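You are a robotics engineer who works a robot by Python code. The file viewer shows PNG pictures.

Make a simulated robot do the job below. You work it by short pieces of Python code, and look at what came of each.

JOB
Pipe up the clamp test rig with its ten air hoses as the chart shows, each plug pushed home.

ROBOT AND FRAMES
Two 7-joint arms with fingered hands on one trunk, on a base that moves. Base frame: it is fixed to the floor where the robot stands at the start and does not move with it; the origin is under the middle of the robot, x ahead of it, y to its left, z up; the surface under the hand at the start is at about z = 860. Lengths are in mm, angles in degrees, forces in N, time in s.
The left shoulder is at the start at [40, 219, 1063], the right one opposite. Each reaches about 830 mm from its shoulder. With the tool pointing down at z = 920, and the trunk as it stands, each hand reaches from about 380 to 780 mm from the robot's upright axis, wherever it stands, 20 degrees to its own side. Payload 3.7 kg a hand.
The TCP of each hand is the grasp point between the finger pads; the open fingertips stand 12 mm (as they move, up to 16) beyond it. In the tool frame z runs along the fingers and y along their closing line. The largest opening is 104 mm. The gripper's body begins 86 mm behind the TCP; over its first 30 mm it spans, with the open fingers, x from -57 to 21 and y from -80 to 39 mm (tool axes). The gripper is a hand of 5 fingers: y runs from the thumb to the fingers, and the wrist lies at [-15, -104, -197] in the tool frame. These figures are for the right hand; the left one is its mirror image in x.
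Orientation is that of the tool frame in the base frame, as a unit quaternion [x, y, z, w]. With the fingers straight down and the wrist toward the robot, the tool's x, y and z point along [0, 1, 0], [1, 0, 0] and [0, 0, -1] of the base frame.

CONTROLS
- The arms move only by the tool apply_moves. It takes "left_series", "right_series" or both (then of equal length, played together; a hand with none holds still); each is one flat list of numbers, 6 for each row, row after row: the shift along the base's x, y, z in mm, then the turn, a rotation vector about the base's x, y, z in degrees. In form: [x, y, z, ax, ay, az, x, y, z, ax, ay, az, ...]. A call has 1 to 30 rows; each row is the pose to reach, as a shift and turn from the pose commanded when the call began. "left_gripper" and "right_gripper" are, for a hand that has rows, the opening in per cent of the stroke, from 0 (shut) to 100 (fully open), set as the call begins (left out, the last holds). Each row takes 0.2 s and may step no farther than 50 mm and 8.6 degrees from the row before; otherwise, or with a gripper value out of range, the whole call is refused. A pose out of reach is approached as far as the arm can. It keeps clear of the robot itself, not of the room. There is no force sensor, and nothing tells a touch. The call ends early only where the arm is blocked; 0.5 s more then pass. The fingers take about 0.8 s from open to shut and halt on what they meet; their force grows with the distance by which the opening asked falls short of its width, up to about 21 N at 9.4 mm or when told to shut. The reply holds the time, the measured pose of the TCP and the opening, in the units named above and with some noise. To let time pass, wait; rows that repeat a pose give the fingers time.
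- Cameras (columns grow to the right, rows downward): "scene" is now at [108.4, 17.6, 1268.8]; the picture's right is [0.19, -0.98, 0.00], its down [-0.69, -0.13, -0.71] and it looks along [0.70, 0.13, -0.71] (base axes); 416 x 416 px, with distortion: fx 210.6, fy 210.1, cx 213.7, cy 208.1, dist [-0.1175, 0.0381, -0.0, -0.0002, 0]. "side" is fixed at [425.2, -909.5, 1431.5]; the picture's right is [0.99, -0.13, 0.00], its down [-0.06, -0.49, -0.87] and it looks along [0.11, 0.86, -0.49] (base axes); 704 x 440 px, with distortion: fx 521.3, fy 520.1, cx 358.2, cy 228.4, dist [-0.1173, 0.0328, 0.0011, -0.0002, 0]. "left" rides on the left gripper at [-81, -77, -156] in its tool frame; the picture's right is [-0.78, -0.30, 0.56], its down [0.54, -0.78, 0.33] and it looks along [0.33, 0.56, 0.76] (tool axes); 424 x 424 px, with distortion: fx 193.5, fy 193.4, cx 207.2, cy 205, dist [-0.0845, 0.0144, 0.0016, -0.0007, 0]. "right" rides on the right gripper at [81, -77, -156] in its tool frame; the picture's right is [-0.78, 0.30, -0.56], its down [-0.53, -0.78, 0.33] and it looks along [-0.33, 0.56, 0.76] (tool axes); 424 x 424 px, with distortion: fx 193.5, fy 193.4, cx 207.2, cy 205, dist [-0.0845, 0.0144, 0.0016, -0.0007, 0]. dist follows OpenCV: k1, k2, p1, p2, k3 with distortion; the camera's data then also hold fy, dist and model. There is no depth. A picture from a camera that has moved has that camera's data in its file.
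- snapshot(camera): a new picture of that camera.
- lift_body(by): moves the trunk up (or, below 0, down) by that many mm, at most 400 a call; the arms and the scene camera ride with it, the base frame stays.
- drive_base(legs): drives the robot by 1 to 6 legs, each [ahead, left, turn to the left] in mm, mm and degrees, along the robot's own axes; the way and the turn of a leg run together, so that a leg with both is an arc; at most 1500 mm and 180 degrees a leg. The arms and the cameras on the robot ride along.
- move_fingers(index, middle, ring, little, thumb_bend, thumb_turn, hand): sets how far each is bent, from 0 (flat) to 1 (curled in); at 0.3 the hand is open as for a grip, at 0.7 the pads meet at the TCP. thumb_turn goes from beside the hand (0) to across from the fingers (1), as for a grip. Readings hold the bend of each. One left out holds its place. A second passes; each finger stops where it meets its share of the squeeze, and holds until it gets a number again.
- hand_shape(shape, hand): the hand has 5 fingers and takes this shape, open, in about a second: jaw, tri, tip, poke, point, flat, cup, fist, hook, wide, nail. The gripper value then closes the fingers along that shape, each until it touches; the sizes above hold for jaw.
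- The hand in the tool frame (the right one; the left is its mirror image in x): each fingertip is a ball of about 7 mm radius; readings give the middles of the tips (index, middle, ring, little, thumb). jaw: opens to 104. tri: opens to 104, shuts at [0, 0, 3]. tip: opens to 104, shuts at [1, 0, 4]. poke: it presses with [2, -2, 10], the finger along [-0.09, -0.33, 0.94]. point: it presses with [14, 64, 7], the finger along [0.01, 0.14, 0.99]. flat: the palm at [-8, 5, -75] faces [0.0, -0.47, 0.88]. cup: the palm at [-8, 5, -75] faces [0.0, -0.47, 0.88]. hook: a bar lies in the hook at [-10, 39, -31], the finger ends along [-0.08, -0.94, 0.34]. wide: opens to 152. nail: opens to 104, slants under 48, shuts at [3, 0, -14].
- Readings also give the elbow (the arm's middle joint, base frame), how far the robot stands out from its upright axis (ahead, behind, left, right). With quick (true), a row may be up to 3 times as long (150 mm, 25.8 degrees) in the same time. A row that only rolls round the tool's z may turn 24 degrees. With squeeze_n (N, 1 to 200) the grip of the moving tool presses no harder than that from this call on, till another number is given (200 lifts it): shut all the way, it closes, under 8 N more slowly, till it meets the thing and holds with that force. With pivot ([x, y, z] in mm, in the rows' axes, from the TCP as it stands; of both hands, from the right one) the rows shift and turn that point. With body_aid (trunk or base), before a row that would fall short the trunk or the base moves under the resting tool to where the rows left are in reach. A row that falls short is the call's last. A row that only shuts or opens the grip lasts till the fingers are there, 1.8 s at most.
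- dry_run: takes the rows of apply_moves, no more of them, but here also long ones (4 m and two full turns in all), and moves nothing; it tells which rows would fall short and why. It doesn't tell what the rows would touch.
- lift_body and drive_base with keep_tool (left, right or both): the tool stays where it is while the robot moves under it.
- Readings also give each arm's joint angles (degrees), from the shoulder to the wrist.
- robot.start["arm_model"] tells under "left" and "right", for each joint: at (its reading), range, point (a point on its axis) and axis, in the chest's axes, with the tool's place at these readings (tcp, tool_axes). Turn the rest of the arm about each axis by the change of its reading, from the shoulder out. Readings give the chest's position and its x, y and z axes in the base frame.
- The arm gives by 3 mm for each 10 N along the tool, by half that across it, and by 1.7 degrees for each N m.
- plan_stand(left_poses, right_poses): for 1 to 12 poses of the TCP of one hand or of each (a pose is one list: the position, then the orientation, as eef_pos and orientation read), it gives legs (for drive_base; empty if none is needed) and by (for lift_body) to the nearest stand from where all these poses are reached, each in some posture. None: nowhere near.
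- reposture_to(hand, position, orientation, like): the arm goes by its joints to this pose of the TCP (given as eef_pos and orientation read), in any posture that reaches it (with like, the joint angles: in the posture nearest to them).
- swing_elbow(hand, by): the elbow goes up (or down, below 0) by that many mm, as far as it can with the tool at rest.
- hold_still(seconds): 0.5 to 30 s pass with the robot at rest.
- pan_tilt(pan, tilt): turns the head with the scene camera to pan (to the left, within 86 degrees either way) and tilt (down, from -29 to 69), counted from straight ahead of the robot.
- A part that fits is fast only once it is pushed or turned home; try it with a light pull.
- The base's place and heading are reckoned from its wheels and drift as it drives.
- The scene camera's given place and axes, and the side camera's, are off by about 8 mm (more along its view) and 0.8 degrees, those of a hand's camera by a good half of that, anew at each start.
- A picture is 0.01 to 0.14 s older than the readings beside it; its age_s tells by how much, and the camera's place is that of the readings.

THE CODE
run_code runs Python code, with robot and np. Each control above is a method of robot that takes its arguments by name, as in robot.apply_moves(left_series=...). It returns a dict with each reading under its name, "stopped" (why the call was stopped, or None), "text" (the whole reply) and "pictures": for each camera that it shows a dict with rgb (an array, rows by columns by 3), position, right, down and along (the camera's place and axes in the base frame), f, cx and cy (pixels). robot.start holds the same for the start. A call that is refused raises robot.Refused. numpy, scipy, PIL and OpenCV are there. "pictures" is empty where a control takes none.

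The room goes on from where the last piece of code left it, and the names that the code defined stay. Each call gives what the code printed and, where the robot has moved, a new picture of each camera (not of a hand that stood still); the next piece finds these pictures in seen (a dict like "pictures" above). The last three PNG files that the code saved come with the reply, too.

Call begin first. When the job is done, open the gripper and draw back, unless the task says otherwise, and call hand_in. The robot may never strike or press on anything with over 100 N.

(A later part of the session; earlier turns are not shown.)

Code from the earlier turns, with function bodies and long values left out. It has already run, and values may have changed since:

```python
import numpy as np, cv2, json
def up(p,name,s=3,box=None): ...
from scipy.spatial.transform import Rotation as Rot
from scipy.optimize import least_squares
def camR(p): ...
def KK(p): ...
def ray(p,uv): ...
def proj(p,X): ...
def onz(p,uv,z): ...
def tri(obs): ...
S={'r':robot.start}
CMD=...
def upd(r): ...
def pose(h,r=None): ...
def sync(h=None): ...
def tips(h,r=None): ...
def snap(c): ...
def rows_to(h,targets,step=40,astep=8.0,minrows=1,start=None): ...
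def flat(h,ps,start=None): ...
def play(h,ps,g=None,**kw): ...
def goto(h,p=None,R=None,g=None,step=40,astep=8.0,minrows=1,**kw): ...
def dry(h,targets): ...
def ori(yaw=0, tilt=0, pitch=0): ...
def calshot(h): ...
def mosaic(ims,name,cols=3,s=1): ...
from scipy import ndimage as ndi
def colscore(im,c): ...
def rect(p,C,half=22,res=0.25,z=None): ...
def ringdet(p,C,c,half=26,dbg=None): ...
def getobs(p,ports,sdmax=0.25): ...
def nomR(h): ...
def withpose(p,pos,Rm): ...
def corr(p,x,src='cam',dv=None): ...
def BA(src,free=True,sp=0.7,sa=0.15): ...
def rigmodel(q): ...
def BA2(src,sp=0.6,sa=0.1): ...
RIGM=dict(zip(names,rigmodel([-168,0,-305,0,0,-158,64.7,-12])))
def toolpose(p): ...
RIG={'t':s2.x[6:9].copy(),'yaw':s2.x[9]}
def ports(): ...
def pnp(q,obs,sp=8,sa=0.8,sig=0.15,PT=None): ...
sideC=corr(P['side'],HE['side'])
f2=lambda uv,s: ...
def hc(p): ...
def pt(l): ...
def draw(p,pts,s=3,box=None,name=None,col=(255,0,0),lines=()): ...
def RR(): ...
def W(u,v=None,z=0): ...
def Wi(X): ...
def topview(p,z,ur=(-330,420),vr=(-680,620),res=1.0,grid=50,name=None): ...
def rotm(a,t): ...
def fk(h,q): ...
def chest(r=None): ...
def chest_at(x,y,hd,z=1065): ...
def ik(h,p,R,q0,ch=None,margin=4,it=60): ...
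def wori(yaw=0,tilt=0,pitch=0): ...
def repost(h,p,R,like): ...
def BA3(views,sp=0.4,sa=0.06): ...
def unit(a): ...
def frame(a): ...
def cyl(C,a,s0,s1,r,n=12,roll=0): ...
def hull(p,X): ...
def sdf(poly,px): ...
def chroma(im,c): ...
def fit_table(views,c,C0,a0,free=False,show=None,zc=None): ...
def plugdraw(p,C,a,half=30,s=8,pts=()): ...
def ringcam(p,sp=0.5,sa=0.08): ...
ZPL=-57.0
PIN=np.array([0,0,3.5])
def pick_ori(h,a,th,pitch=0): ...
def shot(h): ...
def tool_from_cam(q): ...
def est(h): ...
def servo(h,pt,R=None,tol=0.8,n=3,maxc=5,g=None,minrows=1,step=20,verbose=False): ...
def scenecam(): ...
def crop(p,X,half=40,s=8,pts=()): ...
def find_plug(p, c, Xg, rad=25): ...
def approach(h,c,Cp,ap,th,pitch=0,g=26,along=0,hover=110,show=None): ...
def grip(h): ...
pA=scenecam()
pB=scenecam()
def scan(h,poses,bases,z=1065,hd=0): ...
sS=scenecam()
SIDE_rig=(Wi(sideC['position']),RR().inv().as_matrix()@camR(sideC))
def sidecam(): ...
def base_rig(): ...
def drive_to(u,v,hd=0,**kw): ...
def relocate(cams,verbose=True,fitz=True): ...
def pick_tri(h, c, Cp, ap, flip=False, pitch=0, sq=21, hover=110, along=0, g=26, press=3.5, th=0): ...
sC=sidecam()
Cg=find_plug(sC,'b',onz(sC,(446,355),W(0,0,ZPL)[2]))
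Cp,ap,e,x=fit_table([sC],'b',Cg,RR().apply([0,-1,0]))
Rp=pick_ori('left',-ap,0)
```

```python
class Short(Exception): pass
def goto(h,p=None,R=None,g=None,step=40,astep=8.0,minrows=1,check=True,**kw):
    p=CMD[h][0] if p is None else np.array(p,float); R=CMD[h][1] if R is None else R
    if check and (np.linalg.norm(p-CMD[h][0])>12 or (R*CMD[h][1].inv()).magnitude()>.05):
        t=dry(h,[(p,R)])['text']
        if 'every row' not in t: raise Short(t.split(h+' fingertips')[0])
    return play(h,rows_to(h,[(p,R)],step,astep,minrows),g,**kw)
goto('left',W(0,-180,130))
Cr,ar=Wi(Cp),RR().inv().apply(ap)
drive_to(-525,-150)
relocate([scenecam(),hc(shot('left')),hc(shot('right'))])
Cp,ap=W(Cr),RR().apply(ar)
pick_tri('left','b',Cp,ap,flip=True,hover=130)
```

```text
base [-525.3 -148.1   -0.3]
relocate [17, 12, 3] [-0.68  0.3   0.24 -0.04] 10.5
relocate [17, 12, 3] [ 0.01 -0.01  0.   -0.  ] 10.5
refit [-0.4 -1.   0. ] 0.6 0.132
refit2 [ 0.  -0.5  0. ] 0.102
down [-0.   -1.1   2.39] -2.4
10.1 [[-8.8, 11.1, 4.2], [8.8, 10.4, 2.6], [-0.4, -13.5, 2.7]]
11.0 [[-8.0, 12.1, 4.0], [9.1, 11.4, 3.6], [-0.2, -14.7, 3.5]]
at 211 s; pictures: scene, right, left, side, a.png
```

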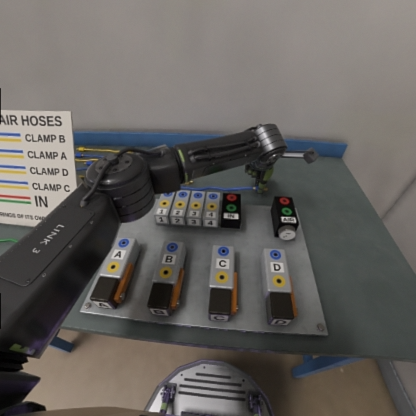

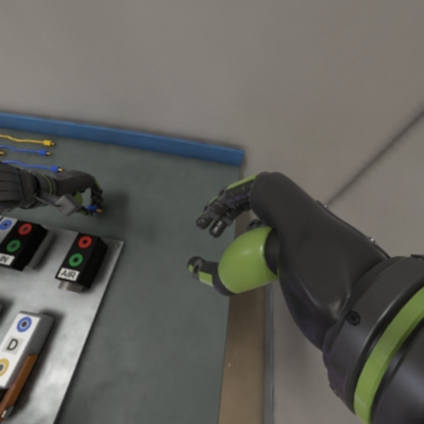

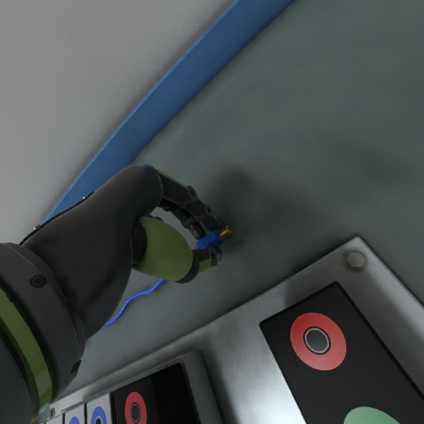

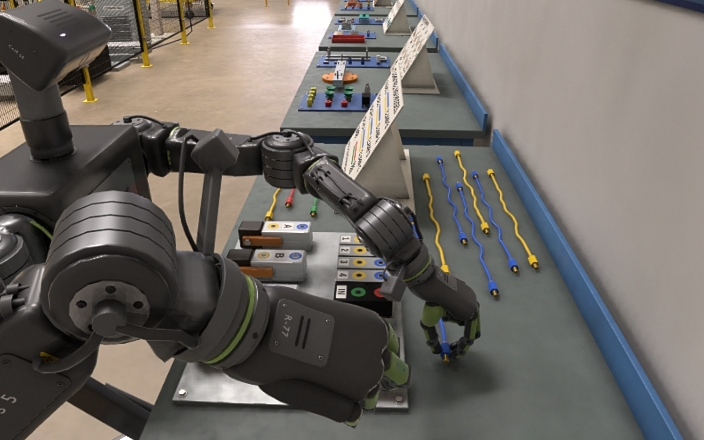

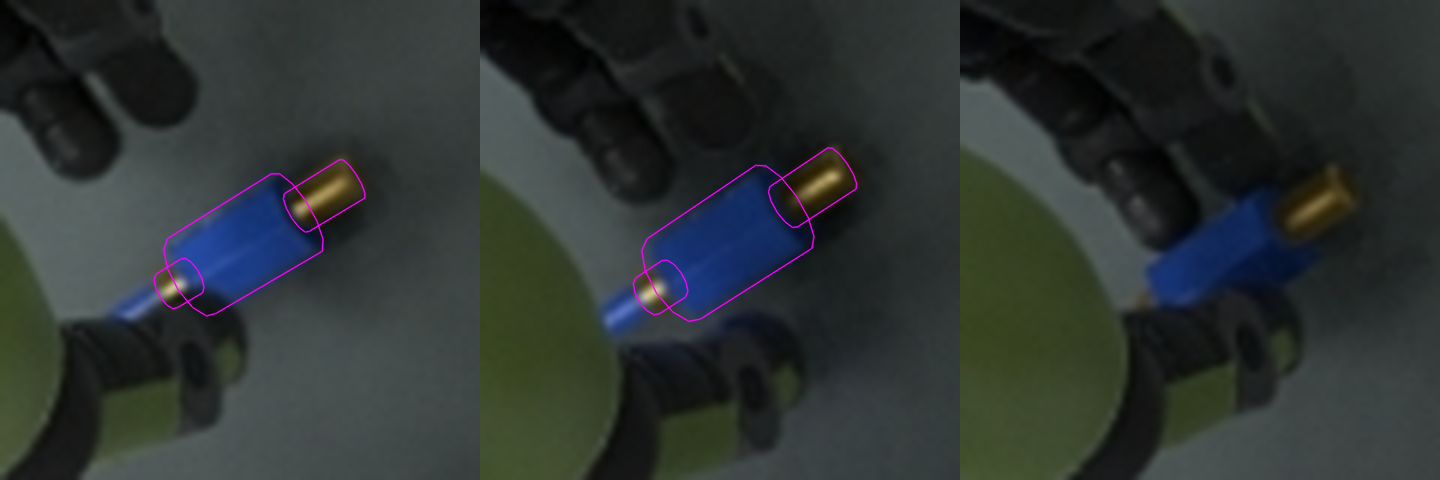

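```python
upd(robot.pan_tilt(pan=5,tilt=20))
ims=[];ims2=[]
for v,h_,t_ in [(-240,50,-22),(-215,100,-38),(-170,200,-55),(-130,300,-68),(-110,400,-80),(-100,570,-88)]:
    r=goto('left',W(95,v,-57+h_),wori(0,t_),step=20,astep=4); print(r['left_opening'],tips('left')[[0,1,4]].tolist(),r['left_joint angles'])
    ims.append(crop(hc(shot('left')),pose('left')[0],40,5)); ims2.append(scenecam()['rgb'][50:350,50:350])
    if r['left_opening']<4: break
mosaic(ims,'a.png',3); mosaic(ims2,'b.png',3,1.5)
```

```text
10.9 [[-7.8, 9.9, 2.9], [9.2, 9.4, 3.3], [0.3, -12.3, 1.9]] [86.5, 9.1, -82.2, 70.8, 58.4, -61.5, 74.5]
0.2 [[-1.9, 5.8, 4.1], [11.1, 1.5, 2.7], [0.9, -1.9, 1.5]] [83.3, 19.4, -74.1, 80.0, 61.8, -54.4, 76.6]
at 216 s; pictures: scene, left, side, a.png, b.png
```

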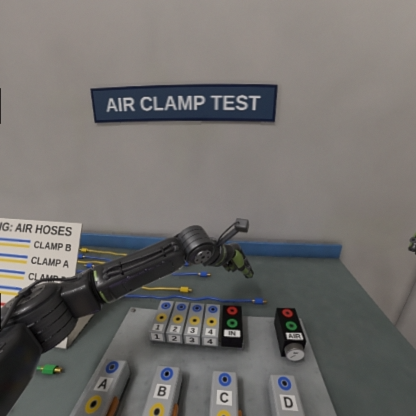

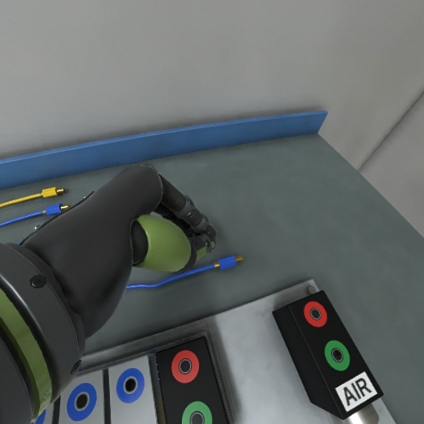

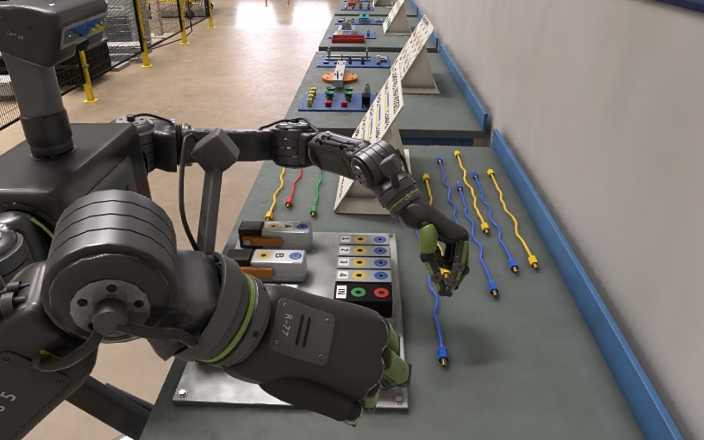

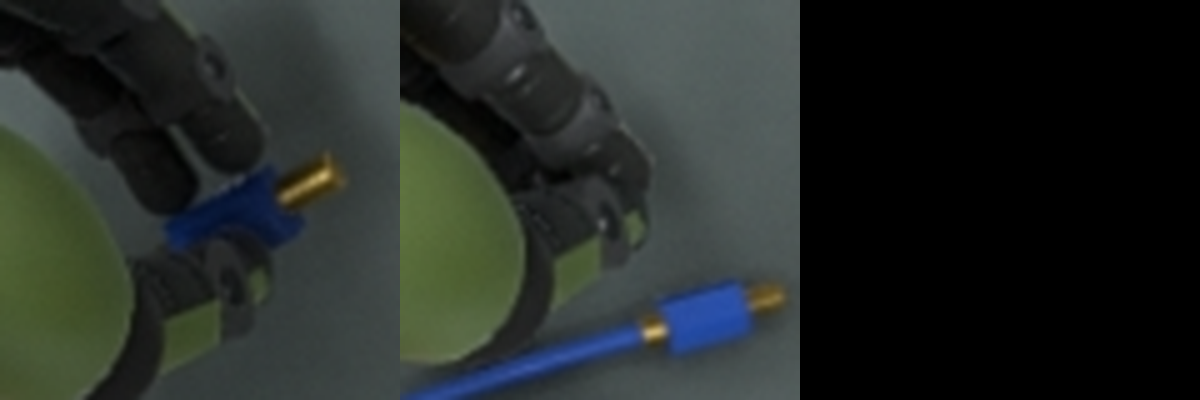

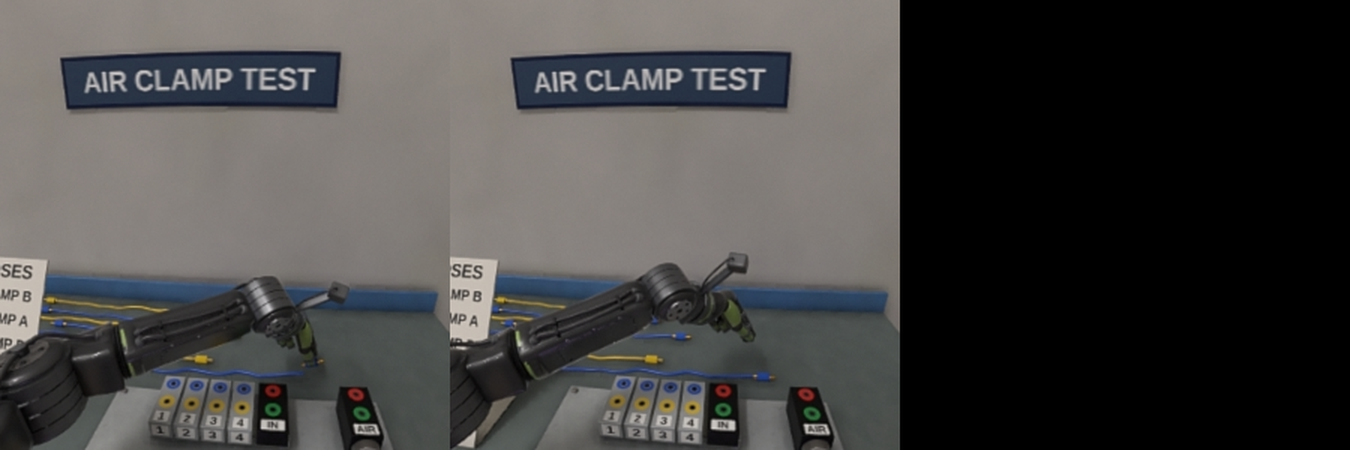

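```python
def t3(h): 
    T=tips(h); return f"op {S['r'][h+'_opening']} i {T[0]} m {T[1]} t {T[4]}"
np.set_printoptions(precision=1)
upd(robot.pan_tilt(pan=5,tilt=45))
goto('right',W(-100,-480,150),wori(0,30))
q=hc(shot('left')); Cg=find_plug(q,'b',onz(q,(228,263),W(0,0,ZPL)[2]))
Cp,ap,e,x=fit_table([q],'b',Cg,RR().apply([0,-1,0])); print(Wi(Cp),RR().inv().apply(ap),e)
C1,a1=pick_tri('left','b',Cp,ap,flip=True,hover=60,sq=5)
def rock(h,seq,name='b.png'):
    p0,R0=CMD[h][0].copy(),CMD[h][1]; ims=[];ims2=[]
    for dz,dt in seq:
        r=goto(h,p0+[0,0,dz],R0*Rot.from_euler('y',dt,degrees=True),step=15,astep=4); print(dz,dt,t3(h))
        ims.append(crop(hc(shot(h)),pose(h)[0],25,6)); ims2.append(crop(sidecam(),pose(h)[0],15,10))
        T=tips(h)
        if T[0][1]-T[4][1]<16: break
    n=len(ims); mosaic(ims+ims2,name,n)
rock('left',[(0,0),(20,-15),(40,0),(40,-25),(40,15),(20,0)])
```

```text
[  97.4 -250.4  -57. ] [-0. -1.  0.] 0.06861313832057092
refit [ 0.1 -0.5  0. ] -1.8 0.151
refit2 [-0.3  0.7  0. ] 0.097
down [ 0.6 -0.9  1.8] -1.8
9.7 [[-9.1, 10.7, 4.7], [9.1, 11.0, 3.6], [-0.2, -16.8, 4.2]]
8.9 [[-9.1, 10.7, 4.7], [7.4, 12.0, 3.3], [1.9, -16.3, 3.5]]
0 0 op 8.9 i [-9.1 10.7  4.7] m [ 7.4 12.   3.3] t [  1.9 -16.3   3.5]
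20 -15 op 8.9 i [-9.1 10.7  4.7] m [ 7.4 12.   3.3] t [  1.9 -16.3   3.5]
40 0 op 9.7 i [-9.1 10.7  4.7] m [ 7.4 12.   3.3] t [  0.4 -15.6   3.1]
40 -25 op 9.8 i [-9.1 10.7  4.7] m [ 7.4 12.   3.3] t [  0.1 -15.6   2.8]
40 15 op 7.7 i [-8.3  6.4  3.4] m [8.5 8.3 3.2] t [-0.2 -6.5  0.6]
at 233 s; pictures: scene, right, left, side, a.png, b.png
```

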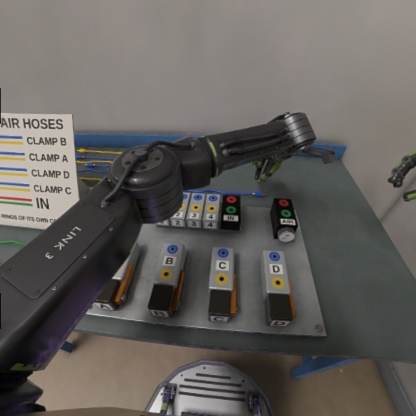

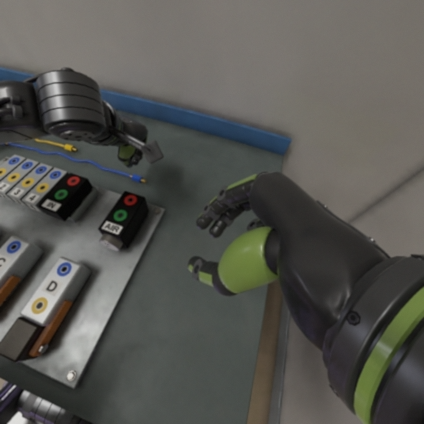

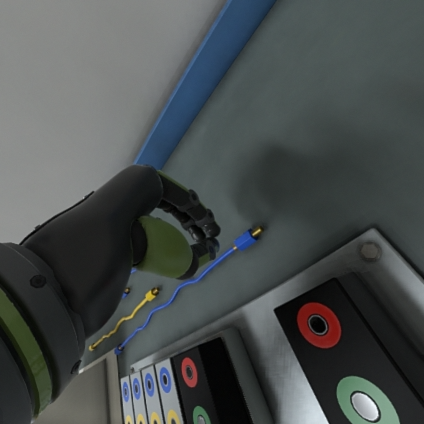

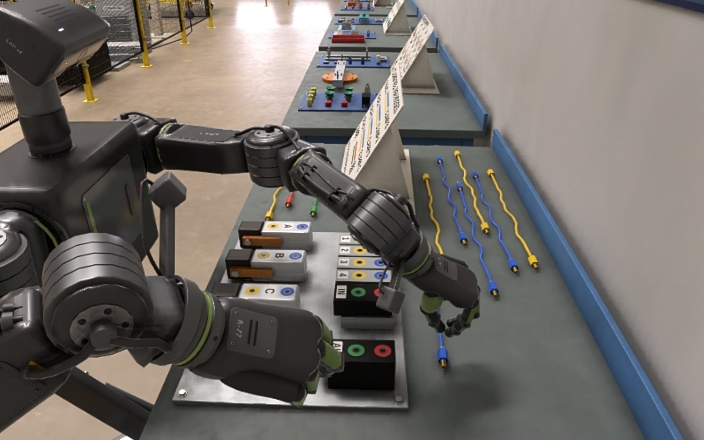

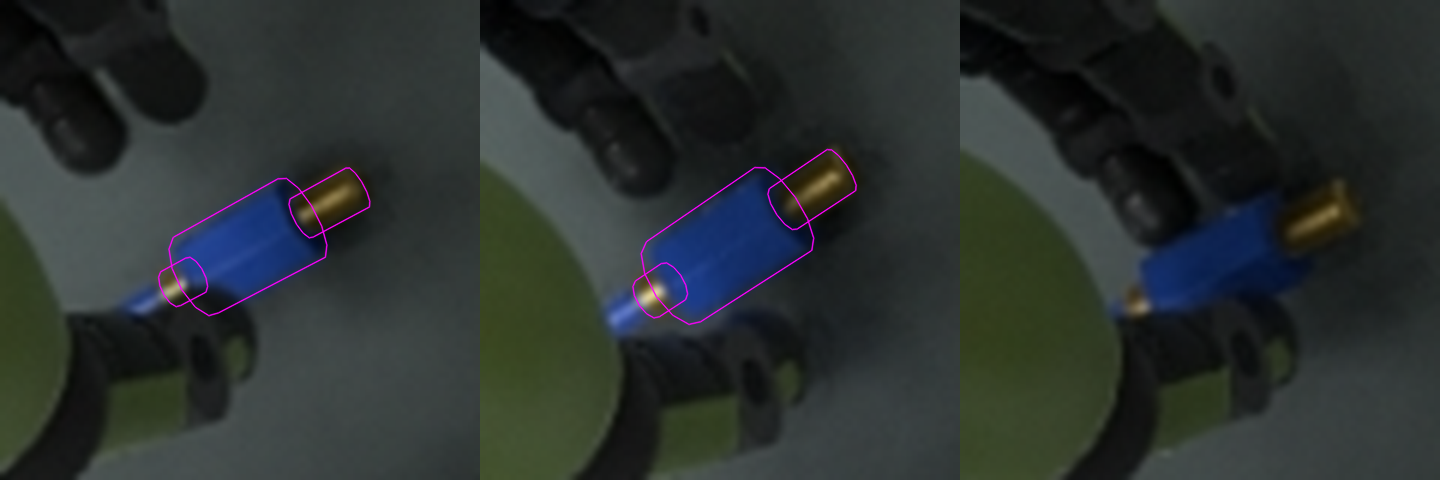

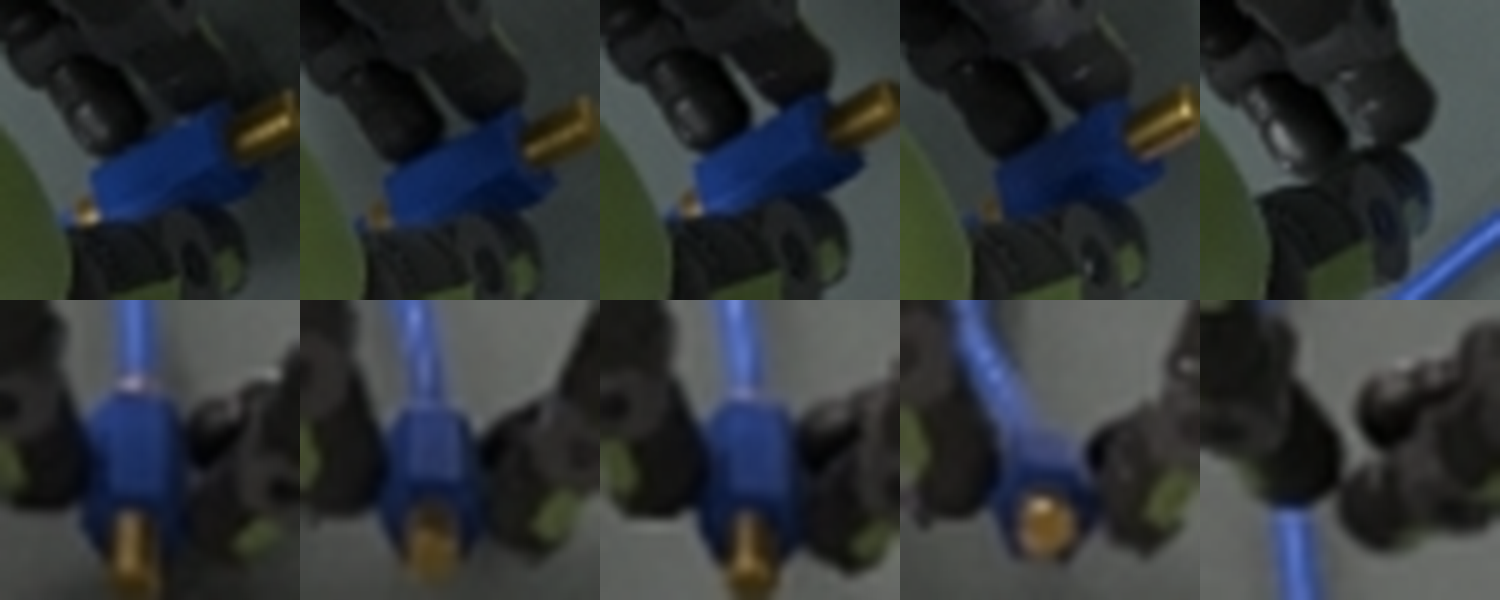

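```python
def pick_nail(h,c,Cp,ap,flip=False,pitch=0,sq=5,hover=110,along=0,g=26,press=3.5,th=0,PN=np.array([0,0,-14.3])):
    s=-1 if flip else 1; PN=PN+np.array([2.2 if h=='right' else -2.2,0,0])
    Rp=pick_ori(h,s*ap,th,pitch)
    goto(h,Cp-Rp.apply(PN)+[0,0,hover],Rp,g=g)
    if not S['ok']: return
    goto(h,Cp-Rp.apply(PN)+[0,0,30],Rp,step=25)
    if not S['ok']: return
    p=shot(h); q=hc(p); Cg=find_plug(q,c,Cp,14); C1,a1,e,x=fit_table([q],c,Cg,ap)
    print('refit',(C1-Cp).round(1),np.degrees(np.arcsin(np.cross(ap,a1)[2])).round(1),round(e,3))
    S.setdefault('off',{})[h]=np.clip(CMD[h][0]-p['avg'][0],-3,3)
    ims=[plugdraw(q,C1,a1,40,6)]
    Rp=pick_ori(h,s*a1,th,pitch); tg=C1+along*a1-Rp.apply(PN)
    p=servo(h,tg+[0,0,7],Rp); q=hc(p)
    ims.append(plugdraw(q,C1,a1,40,6))
    goto(h,tg+S['off'][h]+[0,0,-press],minrows=2); (t,R),p=est(h); print('down',R.inv().apply(t-tg),t3(h))
    i2=[crop(sidecam(),C1,24,10)]
    r=goto(h,g=0,minrows=5,squeeze_n=sq); print(t3(h)); i2.append(crop(sidecam(),C1,24,10))
    r=goto(h,CMD[h][0]+[0,0,16],step=8); print(t3(h)); i2.append(crop(sidecam(),C1+[0,0,12],24,10))
    ims.append(crop(hc(shot(h)),pose(h)[0],40,6)); mosaic(ims+i2,'a.png',3)
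    return C1,a1
goto('left',CMD['left'][0]+[0,0,30],wori(0,0),g=30)
upd(robot.hand_shape(shape='nail',hand='left'))
goto('left',g=26,minrows=3)
q=hc(shot('left')); sC=sidecam(); Cg=find_plug(sC,'b',onz(sC,(443,355),W(0,0,ZPL)[2]))
Cp,ap,e,x=fit_table([q],'b',Cg,RR().apply([0,-1,0])); print(Wi(Cp),RR().inv().apply(ap),e)
C1,a1=pick_nail('left','b',Cp,ap,flip=True,hover=50,sq=5)
```

```text
[  96.3 -255.3  -57. ] [-0. -1.  0.] 0.08146853912489724
refit [1.2 0.3 0. ] -3.2 0.172
down [-1.1 -0.1  2.6] op 27.3 i [ -2.3  19.8 -13.3] m [  8.8  -4.5 -47.6] t [ -1.2 -21.1 -15.3]
op 13.5 i [ -3.1  12.9 -13.8] m [  9.8  -3.9 -52.7] t [ -3.  -15.2 -16.8]
op 12.5 i [ -3.1  12.9 -13.8] m [  8.5  -1.9 -57.8] t [ -2.5 -15.4 -14.3]
at 244 s; pictures: scene, left, side, a.png
```

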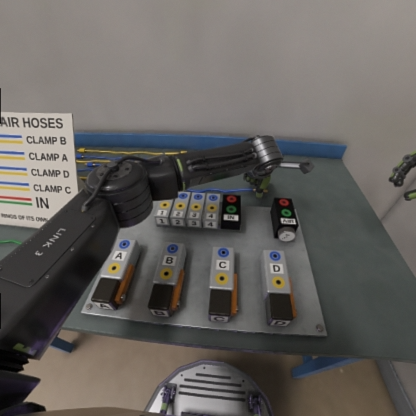

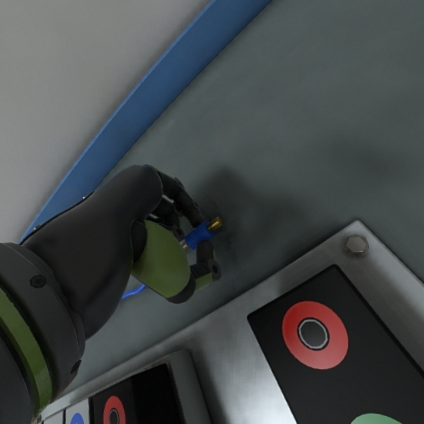

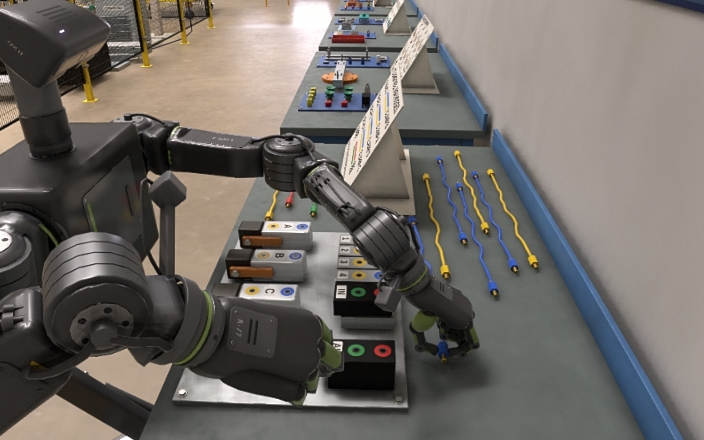

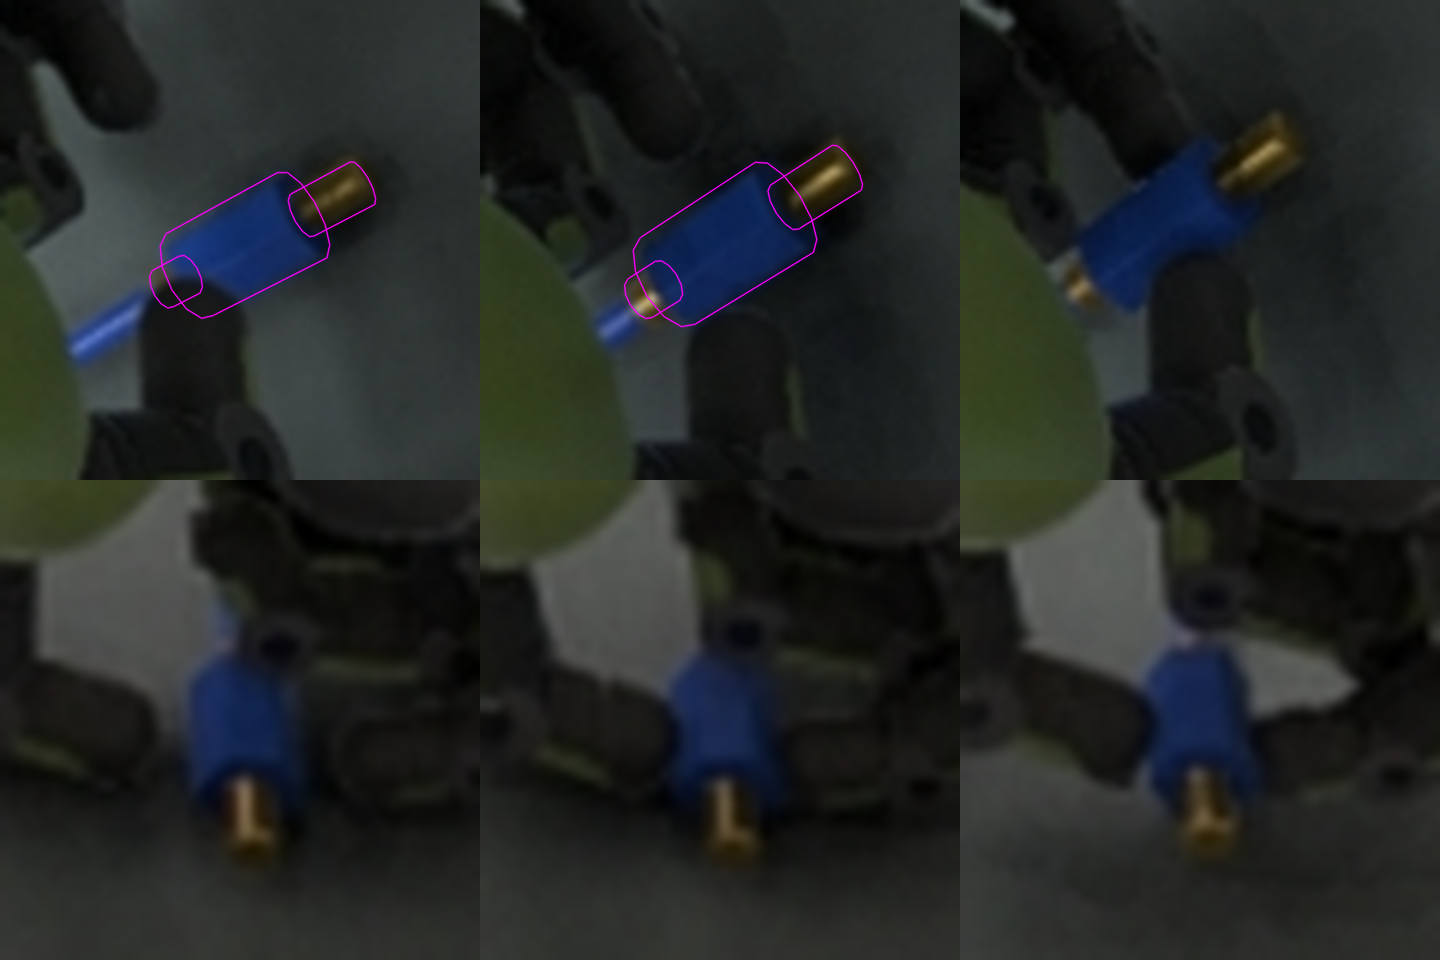

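```python
rock('left',[(0,0),(20,-15),(40,0),(40,-25),(40,10),(40,-25)])
```

```text
0 0 op 12.5 i [ -3.1  12.9 -13.8] m [  8.5  -1.9 -57.8] t [ -2.5 -15.4 -14.3]
20 -15 op 12.5 i [ -3.1  12.9 -13.8] m [  8.5  -1.9 -57.8] t [ -2.5 -15.4 -14.3]
40 0 op 12.6 i [ -4.6  12.2 -14.4] m [  8.5  -1.9 -57.8] t [ -1.8 -15.1 -15. ]
40 -25 op 12.6 i [ -4.6  12.2 -14.4] m [  8.5  -1.9 -57.8] t [ -1.8 -15.1 -15. ]
40 10 op 11.1 i [ -4.6  12.2 -14.4] m [  8.5  -1.9 -57.8] t [ -2.2 -14.6 -13.7]
40 -25 op 10.6 i [ -4.6  12.2 -14.4] m [  8.5  -1.9 -57.8] t [ -2.2 -14.6 -13.7]
at 253 s; pictures: scene, left, side, b.png
```

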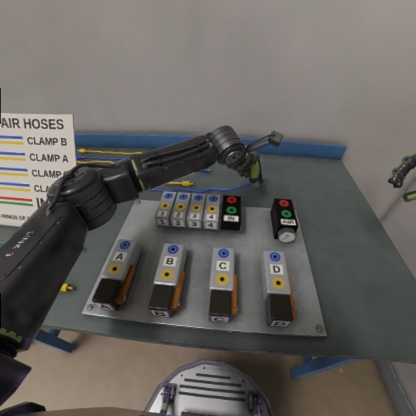

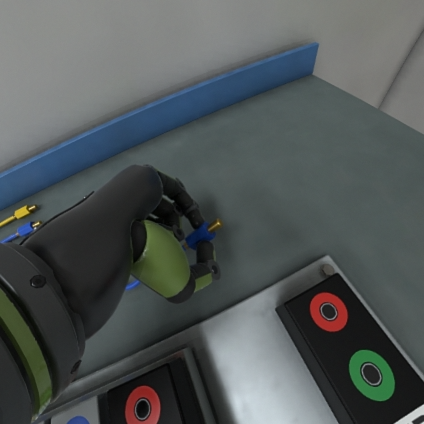

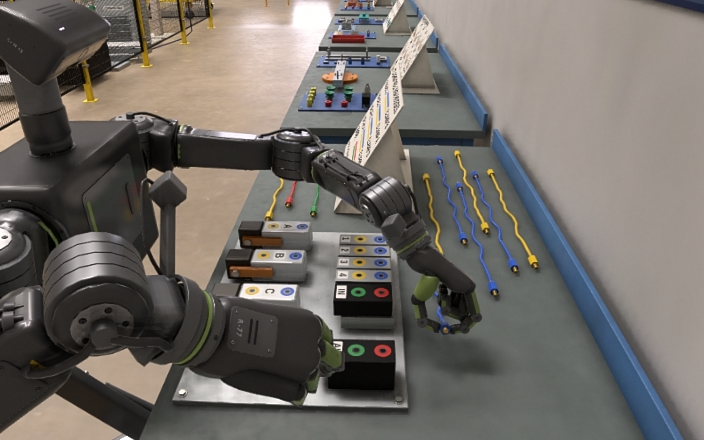

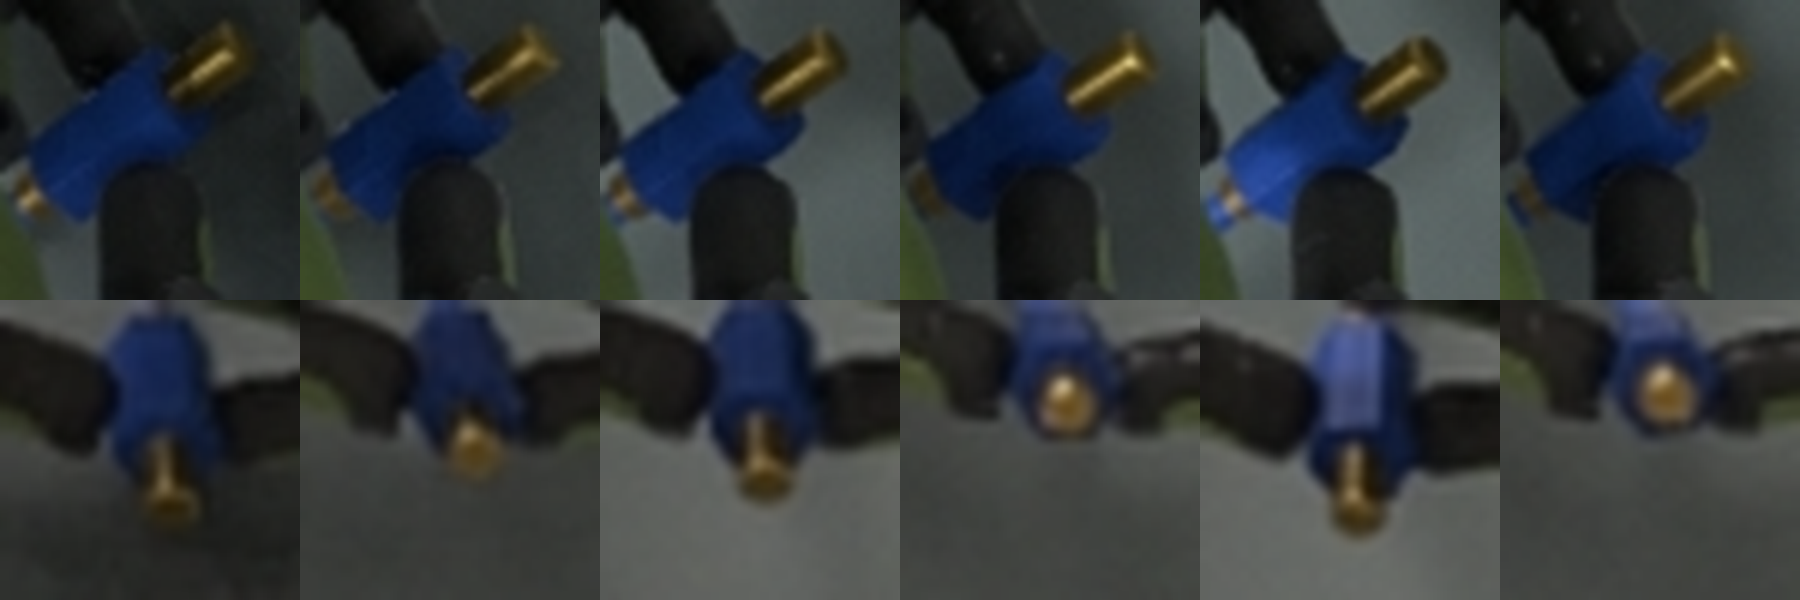

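```python
upd(robot.pan_tilt(pan=5,tilt=20))
def held(h):
    T=tips(h); return T[0][1]-T[4][1]>19
ims=[];ims2=[]
for v,h_,t_ in [(-215,100,-36),(-170,200,-52),(-130,300,-66),(-110,400,-78),(-100,570,-85)]:
    r=goto('left',W(95,v,-57+h_),wori(0,t_),step=20,astep=4); print(t3('left'),r['left_joint angles'])
    ims.append(crop(hc(shot('left')),pose('left')[0],40,5)); ims2.append(scenecam()['rgb'][50:350,50:350])
    if not held('left'): break
mosaic(ims,'a.png',3); mosaic(ims2,'b.png',3,1.5)
```

```text
op 10.6 i [ -4.6  12.2 -14.4] m [  8.5  -1.9 -57.8] t [ -2.2 -14.6 -13.7] [85.3, 18.8, -76.2, 78.9, 63.2, -55.1, 76.2]
op 10.6 i [ -4.6  12.2 -14.4] m [  8.5  -1.9 -57.8] t [ -2.7 -14.5 -14.7] [86.5, 28.4, -66.9, 82.5, 76.3, -50.6, 72.5]
op 10.6 i [ -3.2  12.  -14.3] m [  8.5  -1.9 -57.8] t [ -2.  -13.5 -15.4] [87.6, 31.9, -56.3, 79.4, 87.8, -50.8, 68.9]
op 10.6 i [ -2.9  11.7 -12.9] m [  8.5  -1.9 -57.8] t [ -2.  -13.5 -15.4] [92.4, 30.3, -49.9, 72.3, 95.2, -50.8, 69.3]
op 10.8 i [ -4.5  12.2 -14.1] m [  8.5  -1.9 -57.8] t [ -2.  -13.5 -15.4] [114.1, 16.2, -44.7, 37.7, 99.9, -61.1, 61.6]
at 264 s; pictures: scene, left, side, a.png, b.png
```

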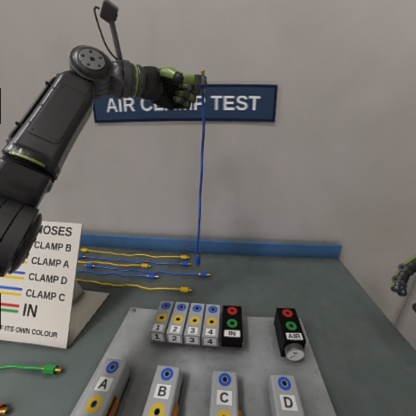

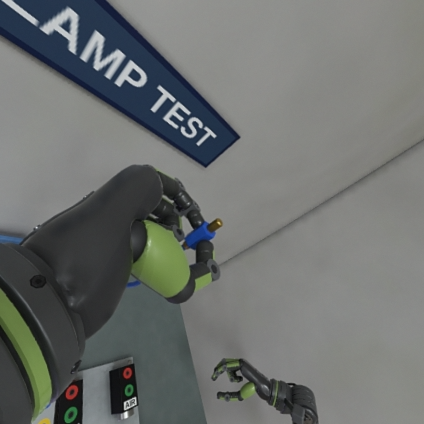

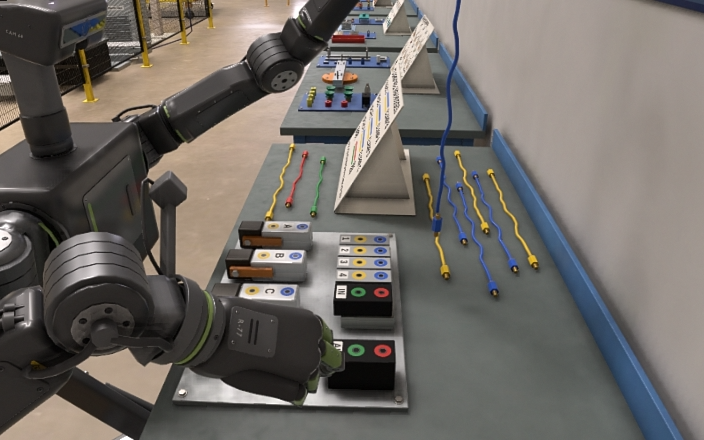

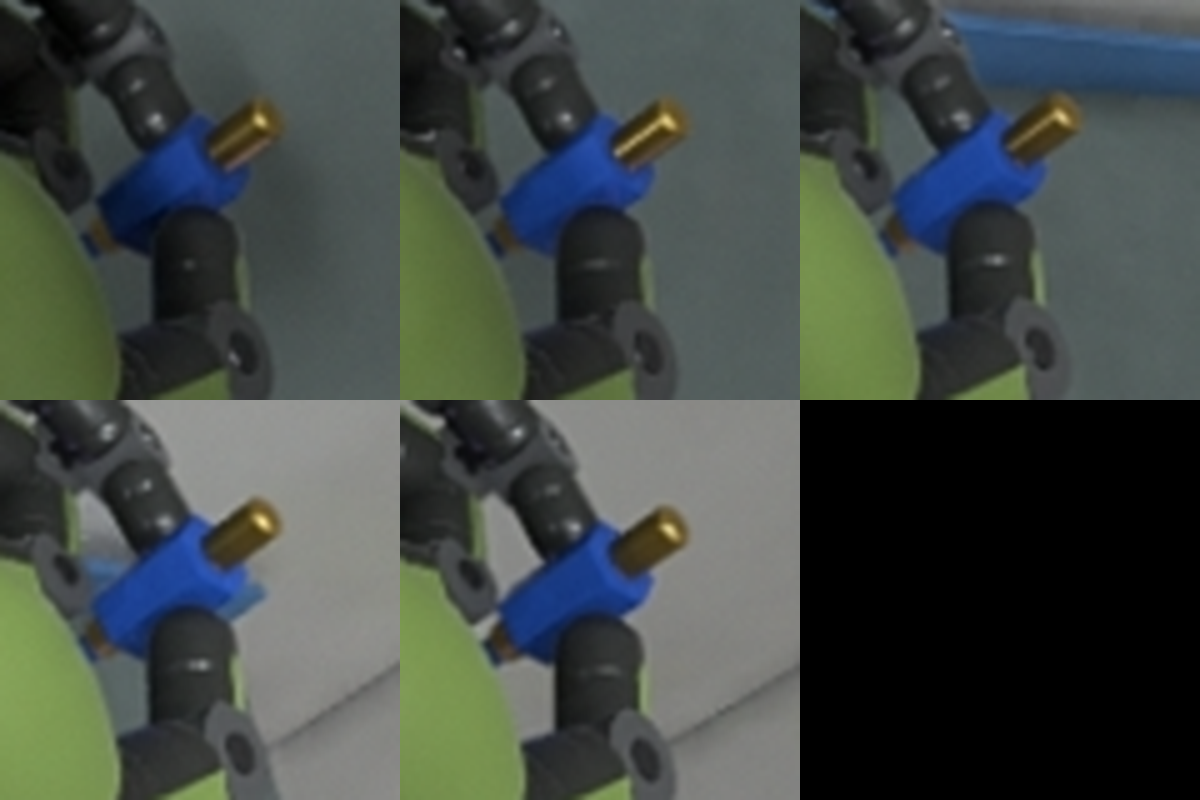

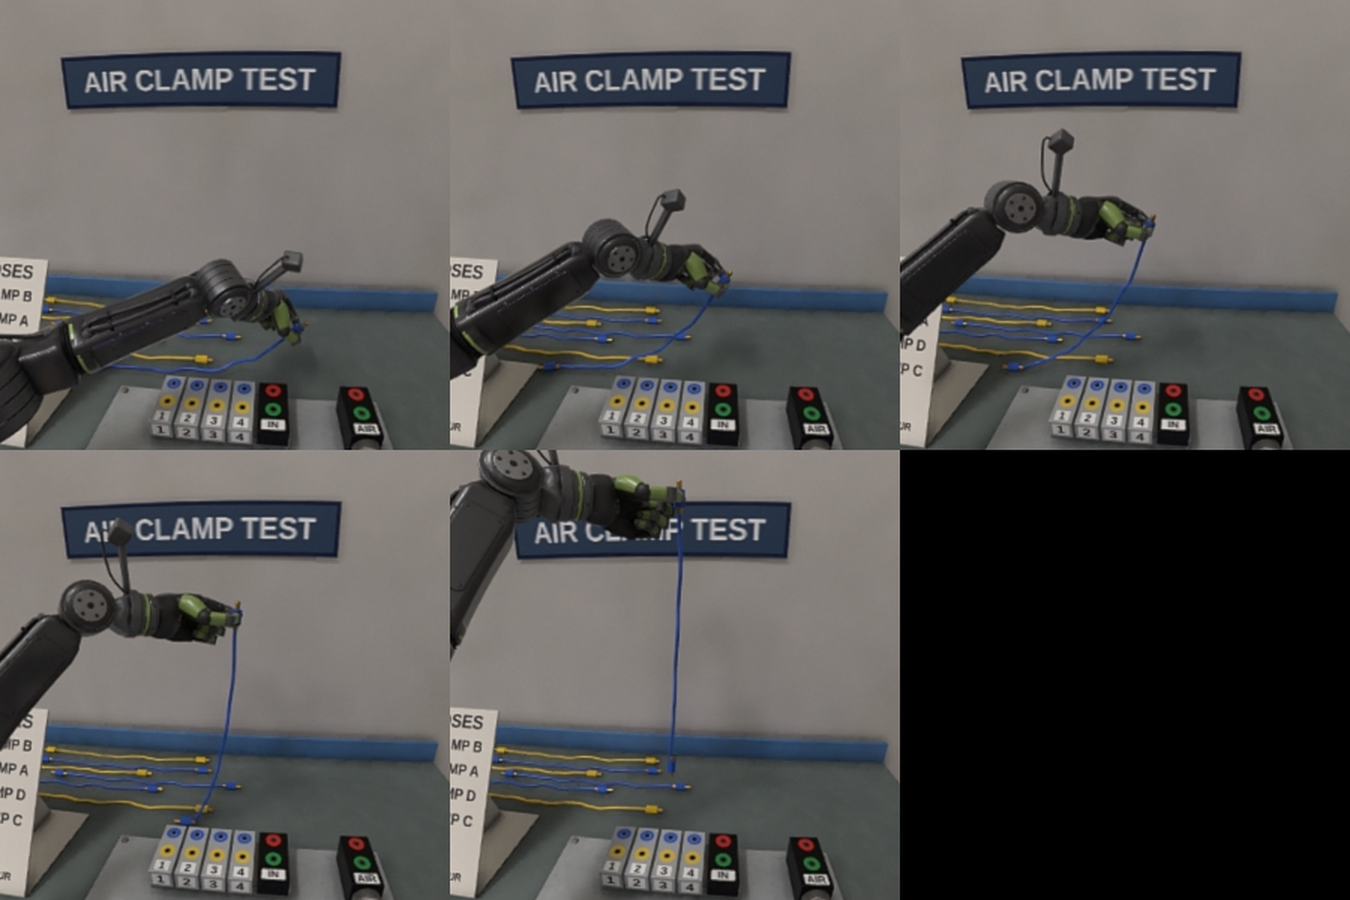

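```python
def refine(q,sp=1.5,sa=0.2,sdmax=0.5):
    o=getobs(q,ports(),sdmax)
    if len(o)>=2:
        x,e=pnp(q,o,sp,sa,0.08); q=corr(q,x); q['fit']=(len(o),x,e)
    else: q['fit']=None
    return q
def fit_free(views,c,C0,a0,sa=5.,sp=None,stages=((3,9),(1.5,5),(.6,3.5),(.6,3.5)),occl=None):
    C=np.array(C0,float); a0=unit(a0); e1,e2=frame(a0); x=np.r_[C,0,0]
    ax=lambda x:unit(a0+np.radians(x[3])*e1+np.radians(x[4])*e2)
    for it,(blur,band) in enumerate(stages):
        D=[]; a=ax(x)
        for iv,p in enumerate(views):
            poly=hull(p,cyl(x[:3],a,-12,12,9)); lo=np.maximum(poly.min(0)-band-2,0).astype(int); hi=np.minimum(poly.max(0)+band+2,np.array(p['rgb'].shape[1::-1])-1).astype(int)
            yy,xx=np.mgrid[lo[1]:hi[1]+1,lo[0]:hi[0]+1]; px=np.c_[xx.ravel(),yy.ravel()].astype(float)
            s=chroma(p['rgb'],c)[yy,xx].ravel(); d=sdf(poly,px)
            fg=np.percentile(s[d<1],60 if blur<1 else 85); bg=np.percentile(s[d>1],30)
            al=np.clip((s-bg)/(fg-bg+1e-6),0,1); keep=d<band
            if blur<2:
                keep&=sdf(hull(p,cyl(x[:3],a,12,25,4.2)),px)>.5; keep&=sdf(hull(p,cyl(x[:3],a,-40,-12,4.2)),px)>.5
            for X in (occl[iv] if occl else []): keep&=sdf(hull(p,X),px)>0
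            D.append((p,px[keep],al[keep]))
        def f(y):
            X=cyl(y[:3],ax(y),-11.5,11.5,8.2,12)
            return np.concatenate([1/(1+np.exp(np.clip(sdf(hull(p,X),px)/(blur*.6),-30,30)))-al for p,px,al in D]+[y[3:]/sa*.3]+([(y[:3]-C)/sp*.3] if sp is not None else []))
        s=least_squares(f,x,loss='soft_l1',f_scale=.3); x=s.x
    return x[:3].copy(),ax(x),np.sqrt(np.mean(s.fun**2))
def blob(p,c,uv,rad=15):
    s=chroma(p['rgb'],c); yy,xx=np.mgrid[:s.shape[0],:s.shape[1]]; m0=np.hypot(xx-uv[0],yy-uv[1])<rad
    m=s>np.percentile(s[m0],98)*.5; dt=ndi.gaussian_filter(ndi.distance_transform_edt(m),1.5)*m0
    i,j=np.unravel_index(dt.argmax(),dt.shape); return np.array([j,i],float)
print(Wi(tri([(scenecam(),(198,261)),(sidecam(),(437,224))])[0]),Wi(pose('left')[0]+pose('left')[1].apply([-3,-1,-14])))
r=goto('left',W(-158,-60,500),wori(0,-85),step=20); print(t3('left'),r['left_joint angles'])
upd(robot.pan_tilt(pan=10,tilt=45)); upd(robot.hold_still(seconds=2))
for y,t_ in [(0,25),(20,25),(-20,25),(0,35)]: print(dry('right',[(W(-158,-45,5),wori(y,t_))])['text'][:150])
```

```text
[ 96.1 -73.   76.5] [ 97.9 -87.8 516.7]
op 10.8 i [ -4.5  12.2 -14.1] m [  8.5  -1.9 -57.8] t [ -2.  -13.5 -15.4] [111.8, 49.0, -40.7, 103.5, 99.4, -64.6, 109.1]
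every row is in reach
right fingertips at the last pose, as now bent (base frame): [[446.0, -80.0, 921.0], [443.0, -96.0, 913.0], [411.0, -130.0, 960.
every row is in reach
right fingertips at the last pose, as now bent (base frame): [[442.0, -73.0, 921.0], [445.0, -89.0, 913.0], [427.0, -133.0, 960.
every row is in reach
right fingertips at the last pose, as now bent (base frame): [[447.0, -87.0, 921.0], [439.0, -102.0, 913.0], [396.0, -123.0, 960
every row is in reach
right fingertips at the last pose, as now bent (base frame): [[446.0, -80.0, 923.0], [443.0, -94.0, 912.0], [410.0, -137.0, 952.
at 274 s; pictures: scene, left, side
```

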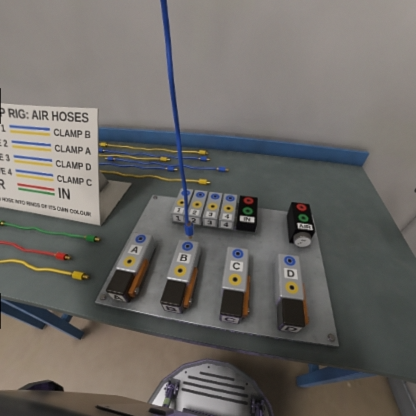

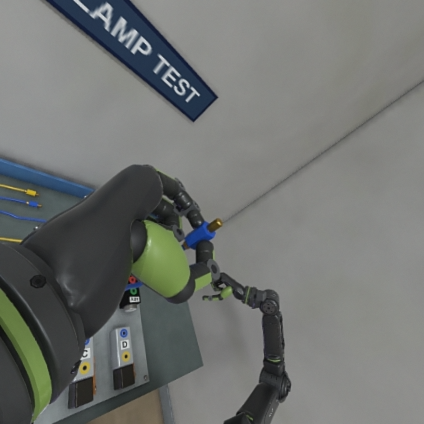

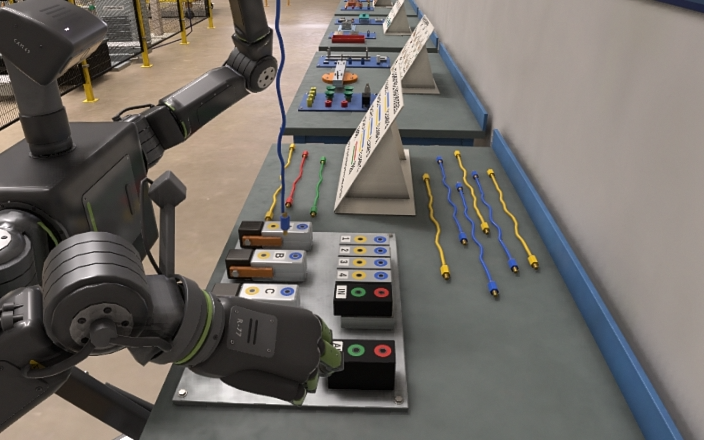

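```python
def hang_locate(c,guess,name='a.png',extra=()):
    vs=[refine(scenecam()),refine(sidecam())]+list(extra)
    ob=[(v,blob(v,c,proj(v,guess)[0],12)) for v in vs]; X,e=tri(ob)
    C,a,e2=fit_free(vs,c,X,[0,0,-1])
    print('hang',Wi(C),RR().inv().apply(a)*57.3,e,round(e2,3),[v.get('fit') and v['fit'][0] for v in vs])
    if name: mosaic([plugdraw(v,C,a,20,10) for v in vs],name,3)
    return C,a
upd(robot.hand_shape(shape='tip',hand='right'))
Ch,ah=hang_locate('b',W(-158,-33,62))
Ri=wori(0,28)
goto('right',Ch+RR().apply([0,-70,30]),Ri,g=30); print(S['r']['right_joint angles'],S['r']['right_elbow'])
goto('right',Ch+RR().apply([0,-30,3]),Ri,step=20)
p=shot('right'); q=ringcam(p); print(q.get('fit'))
Ch,ah=hang_locate('b',Ch,extra=[q])
```

```text
hang [-160.8  -48.6   66.8] [  1.8   1.2 -57.3] [0.5 0.5] 0.217 [17, 14]
[89.7, 25.4, -67.4, 133.4, 61.6, -93.7, 111.6] [323.8, -521.1, 1095.2]
(8, array([-0.2,  0.1, -0.9, -0.1, -0. ,  0. ]), np.float64(0.040901252479011906))
hang [-162.2  -47.5   71.9] [  2.    1.4 -57.2] [ 7.  13.4  6.5] 0.374 [10, 14, 8]
at 282 s; pictures: scene, right, side, a.png
```

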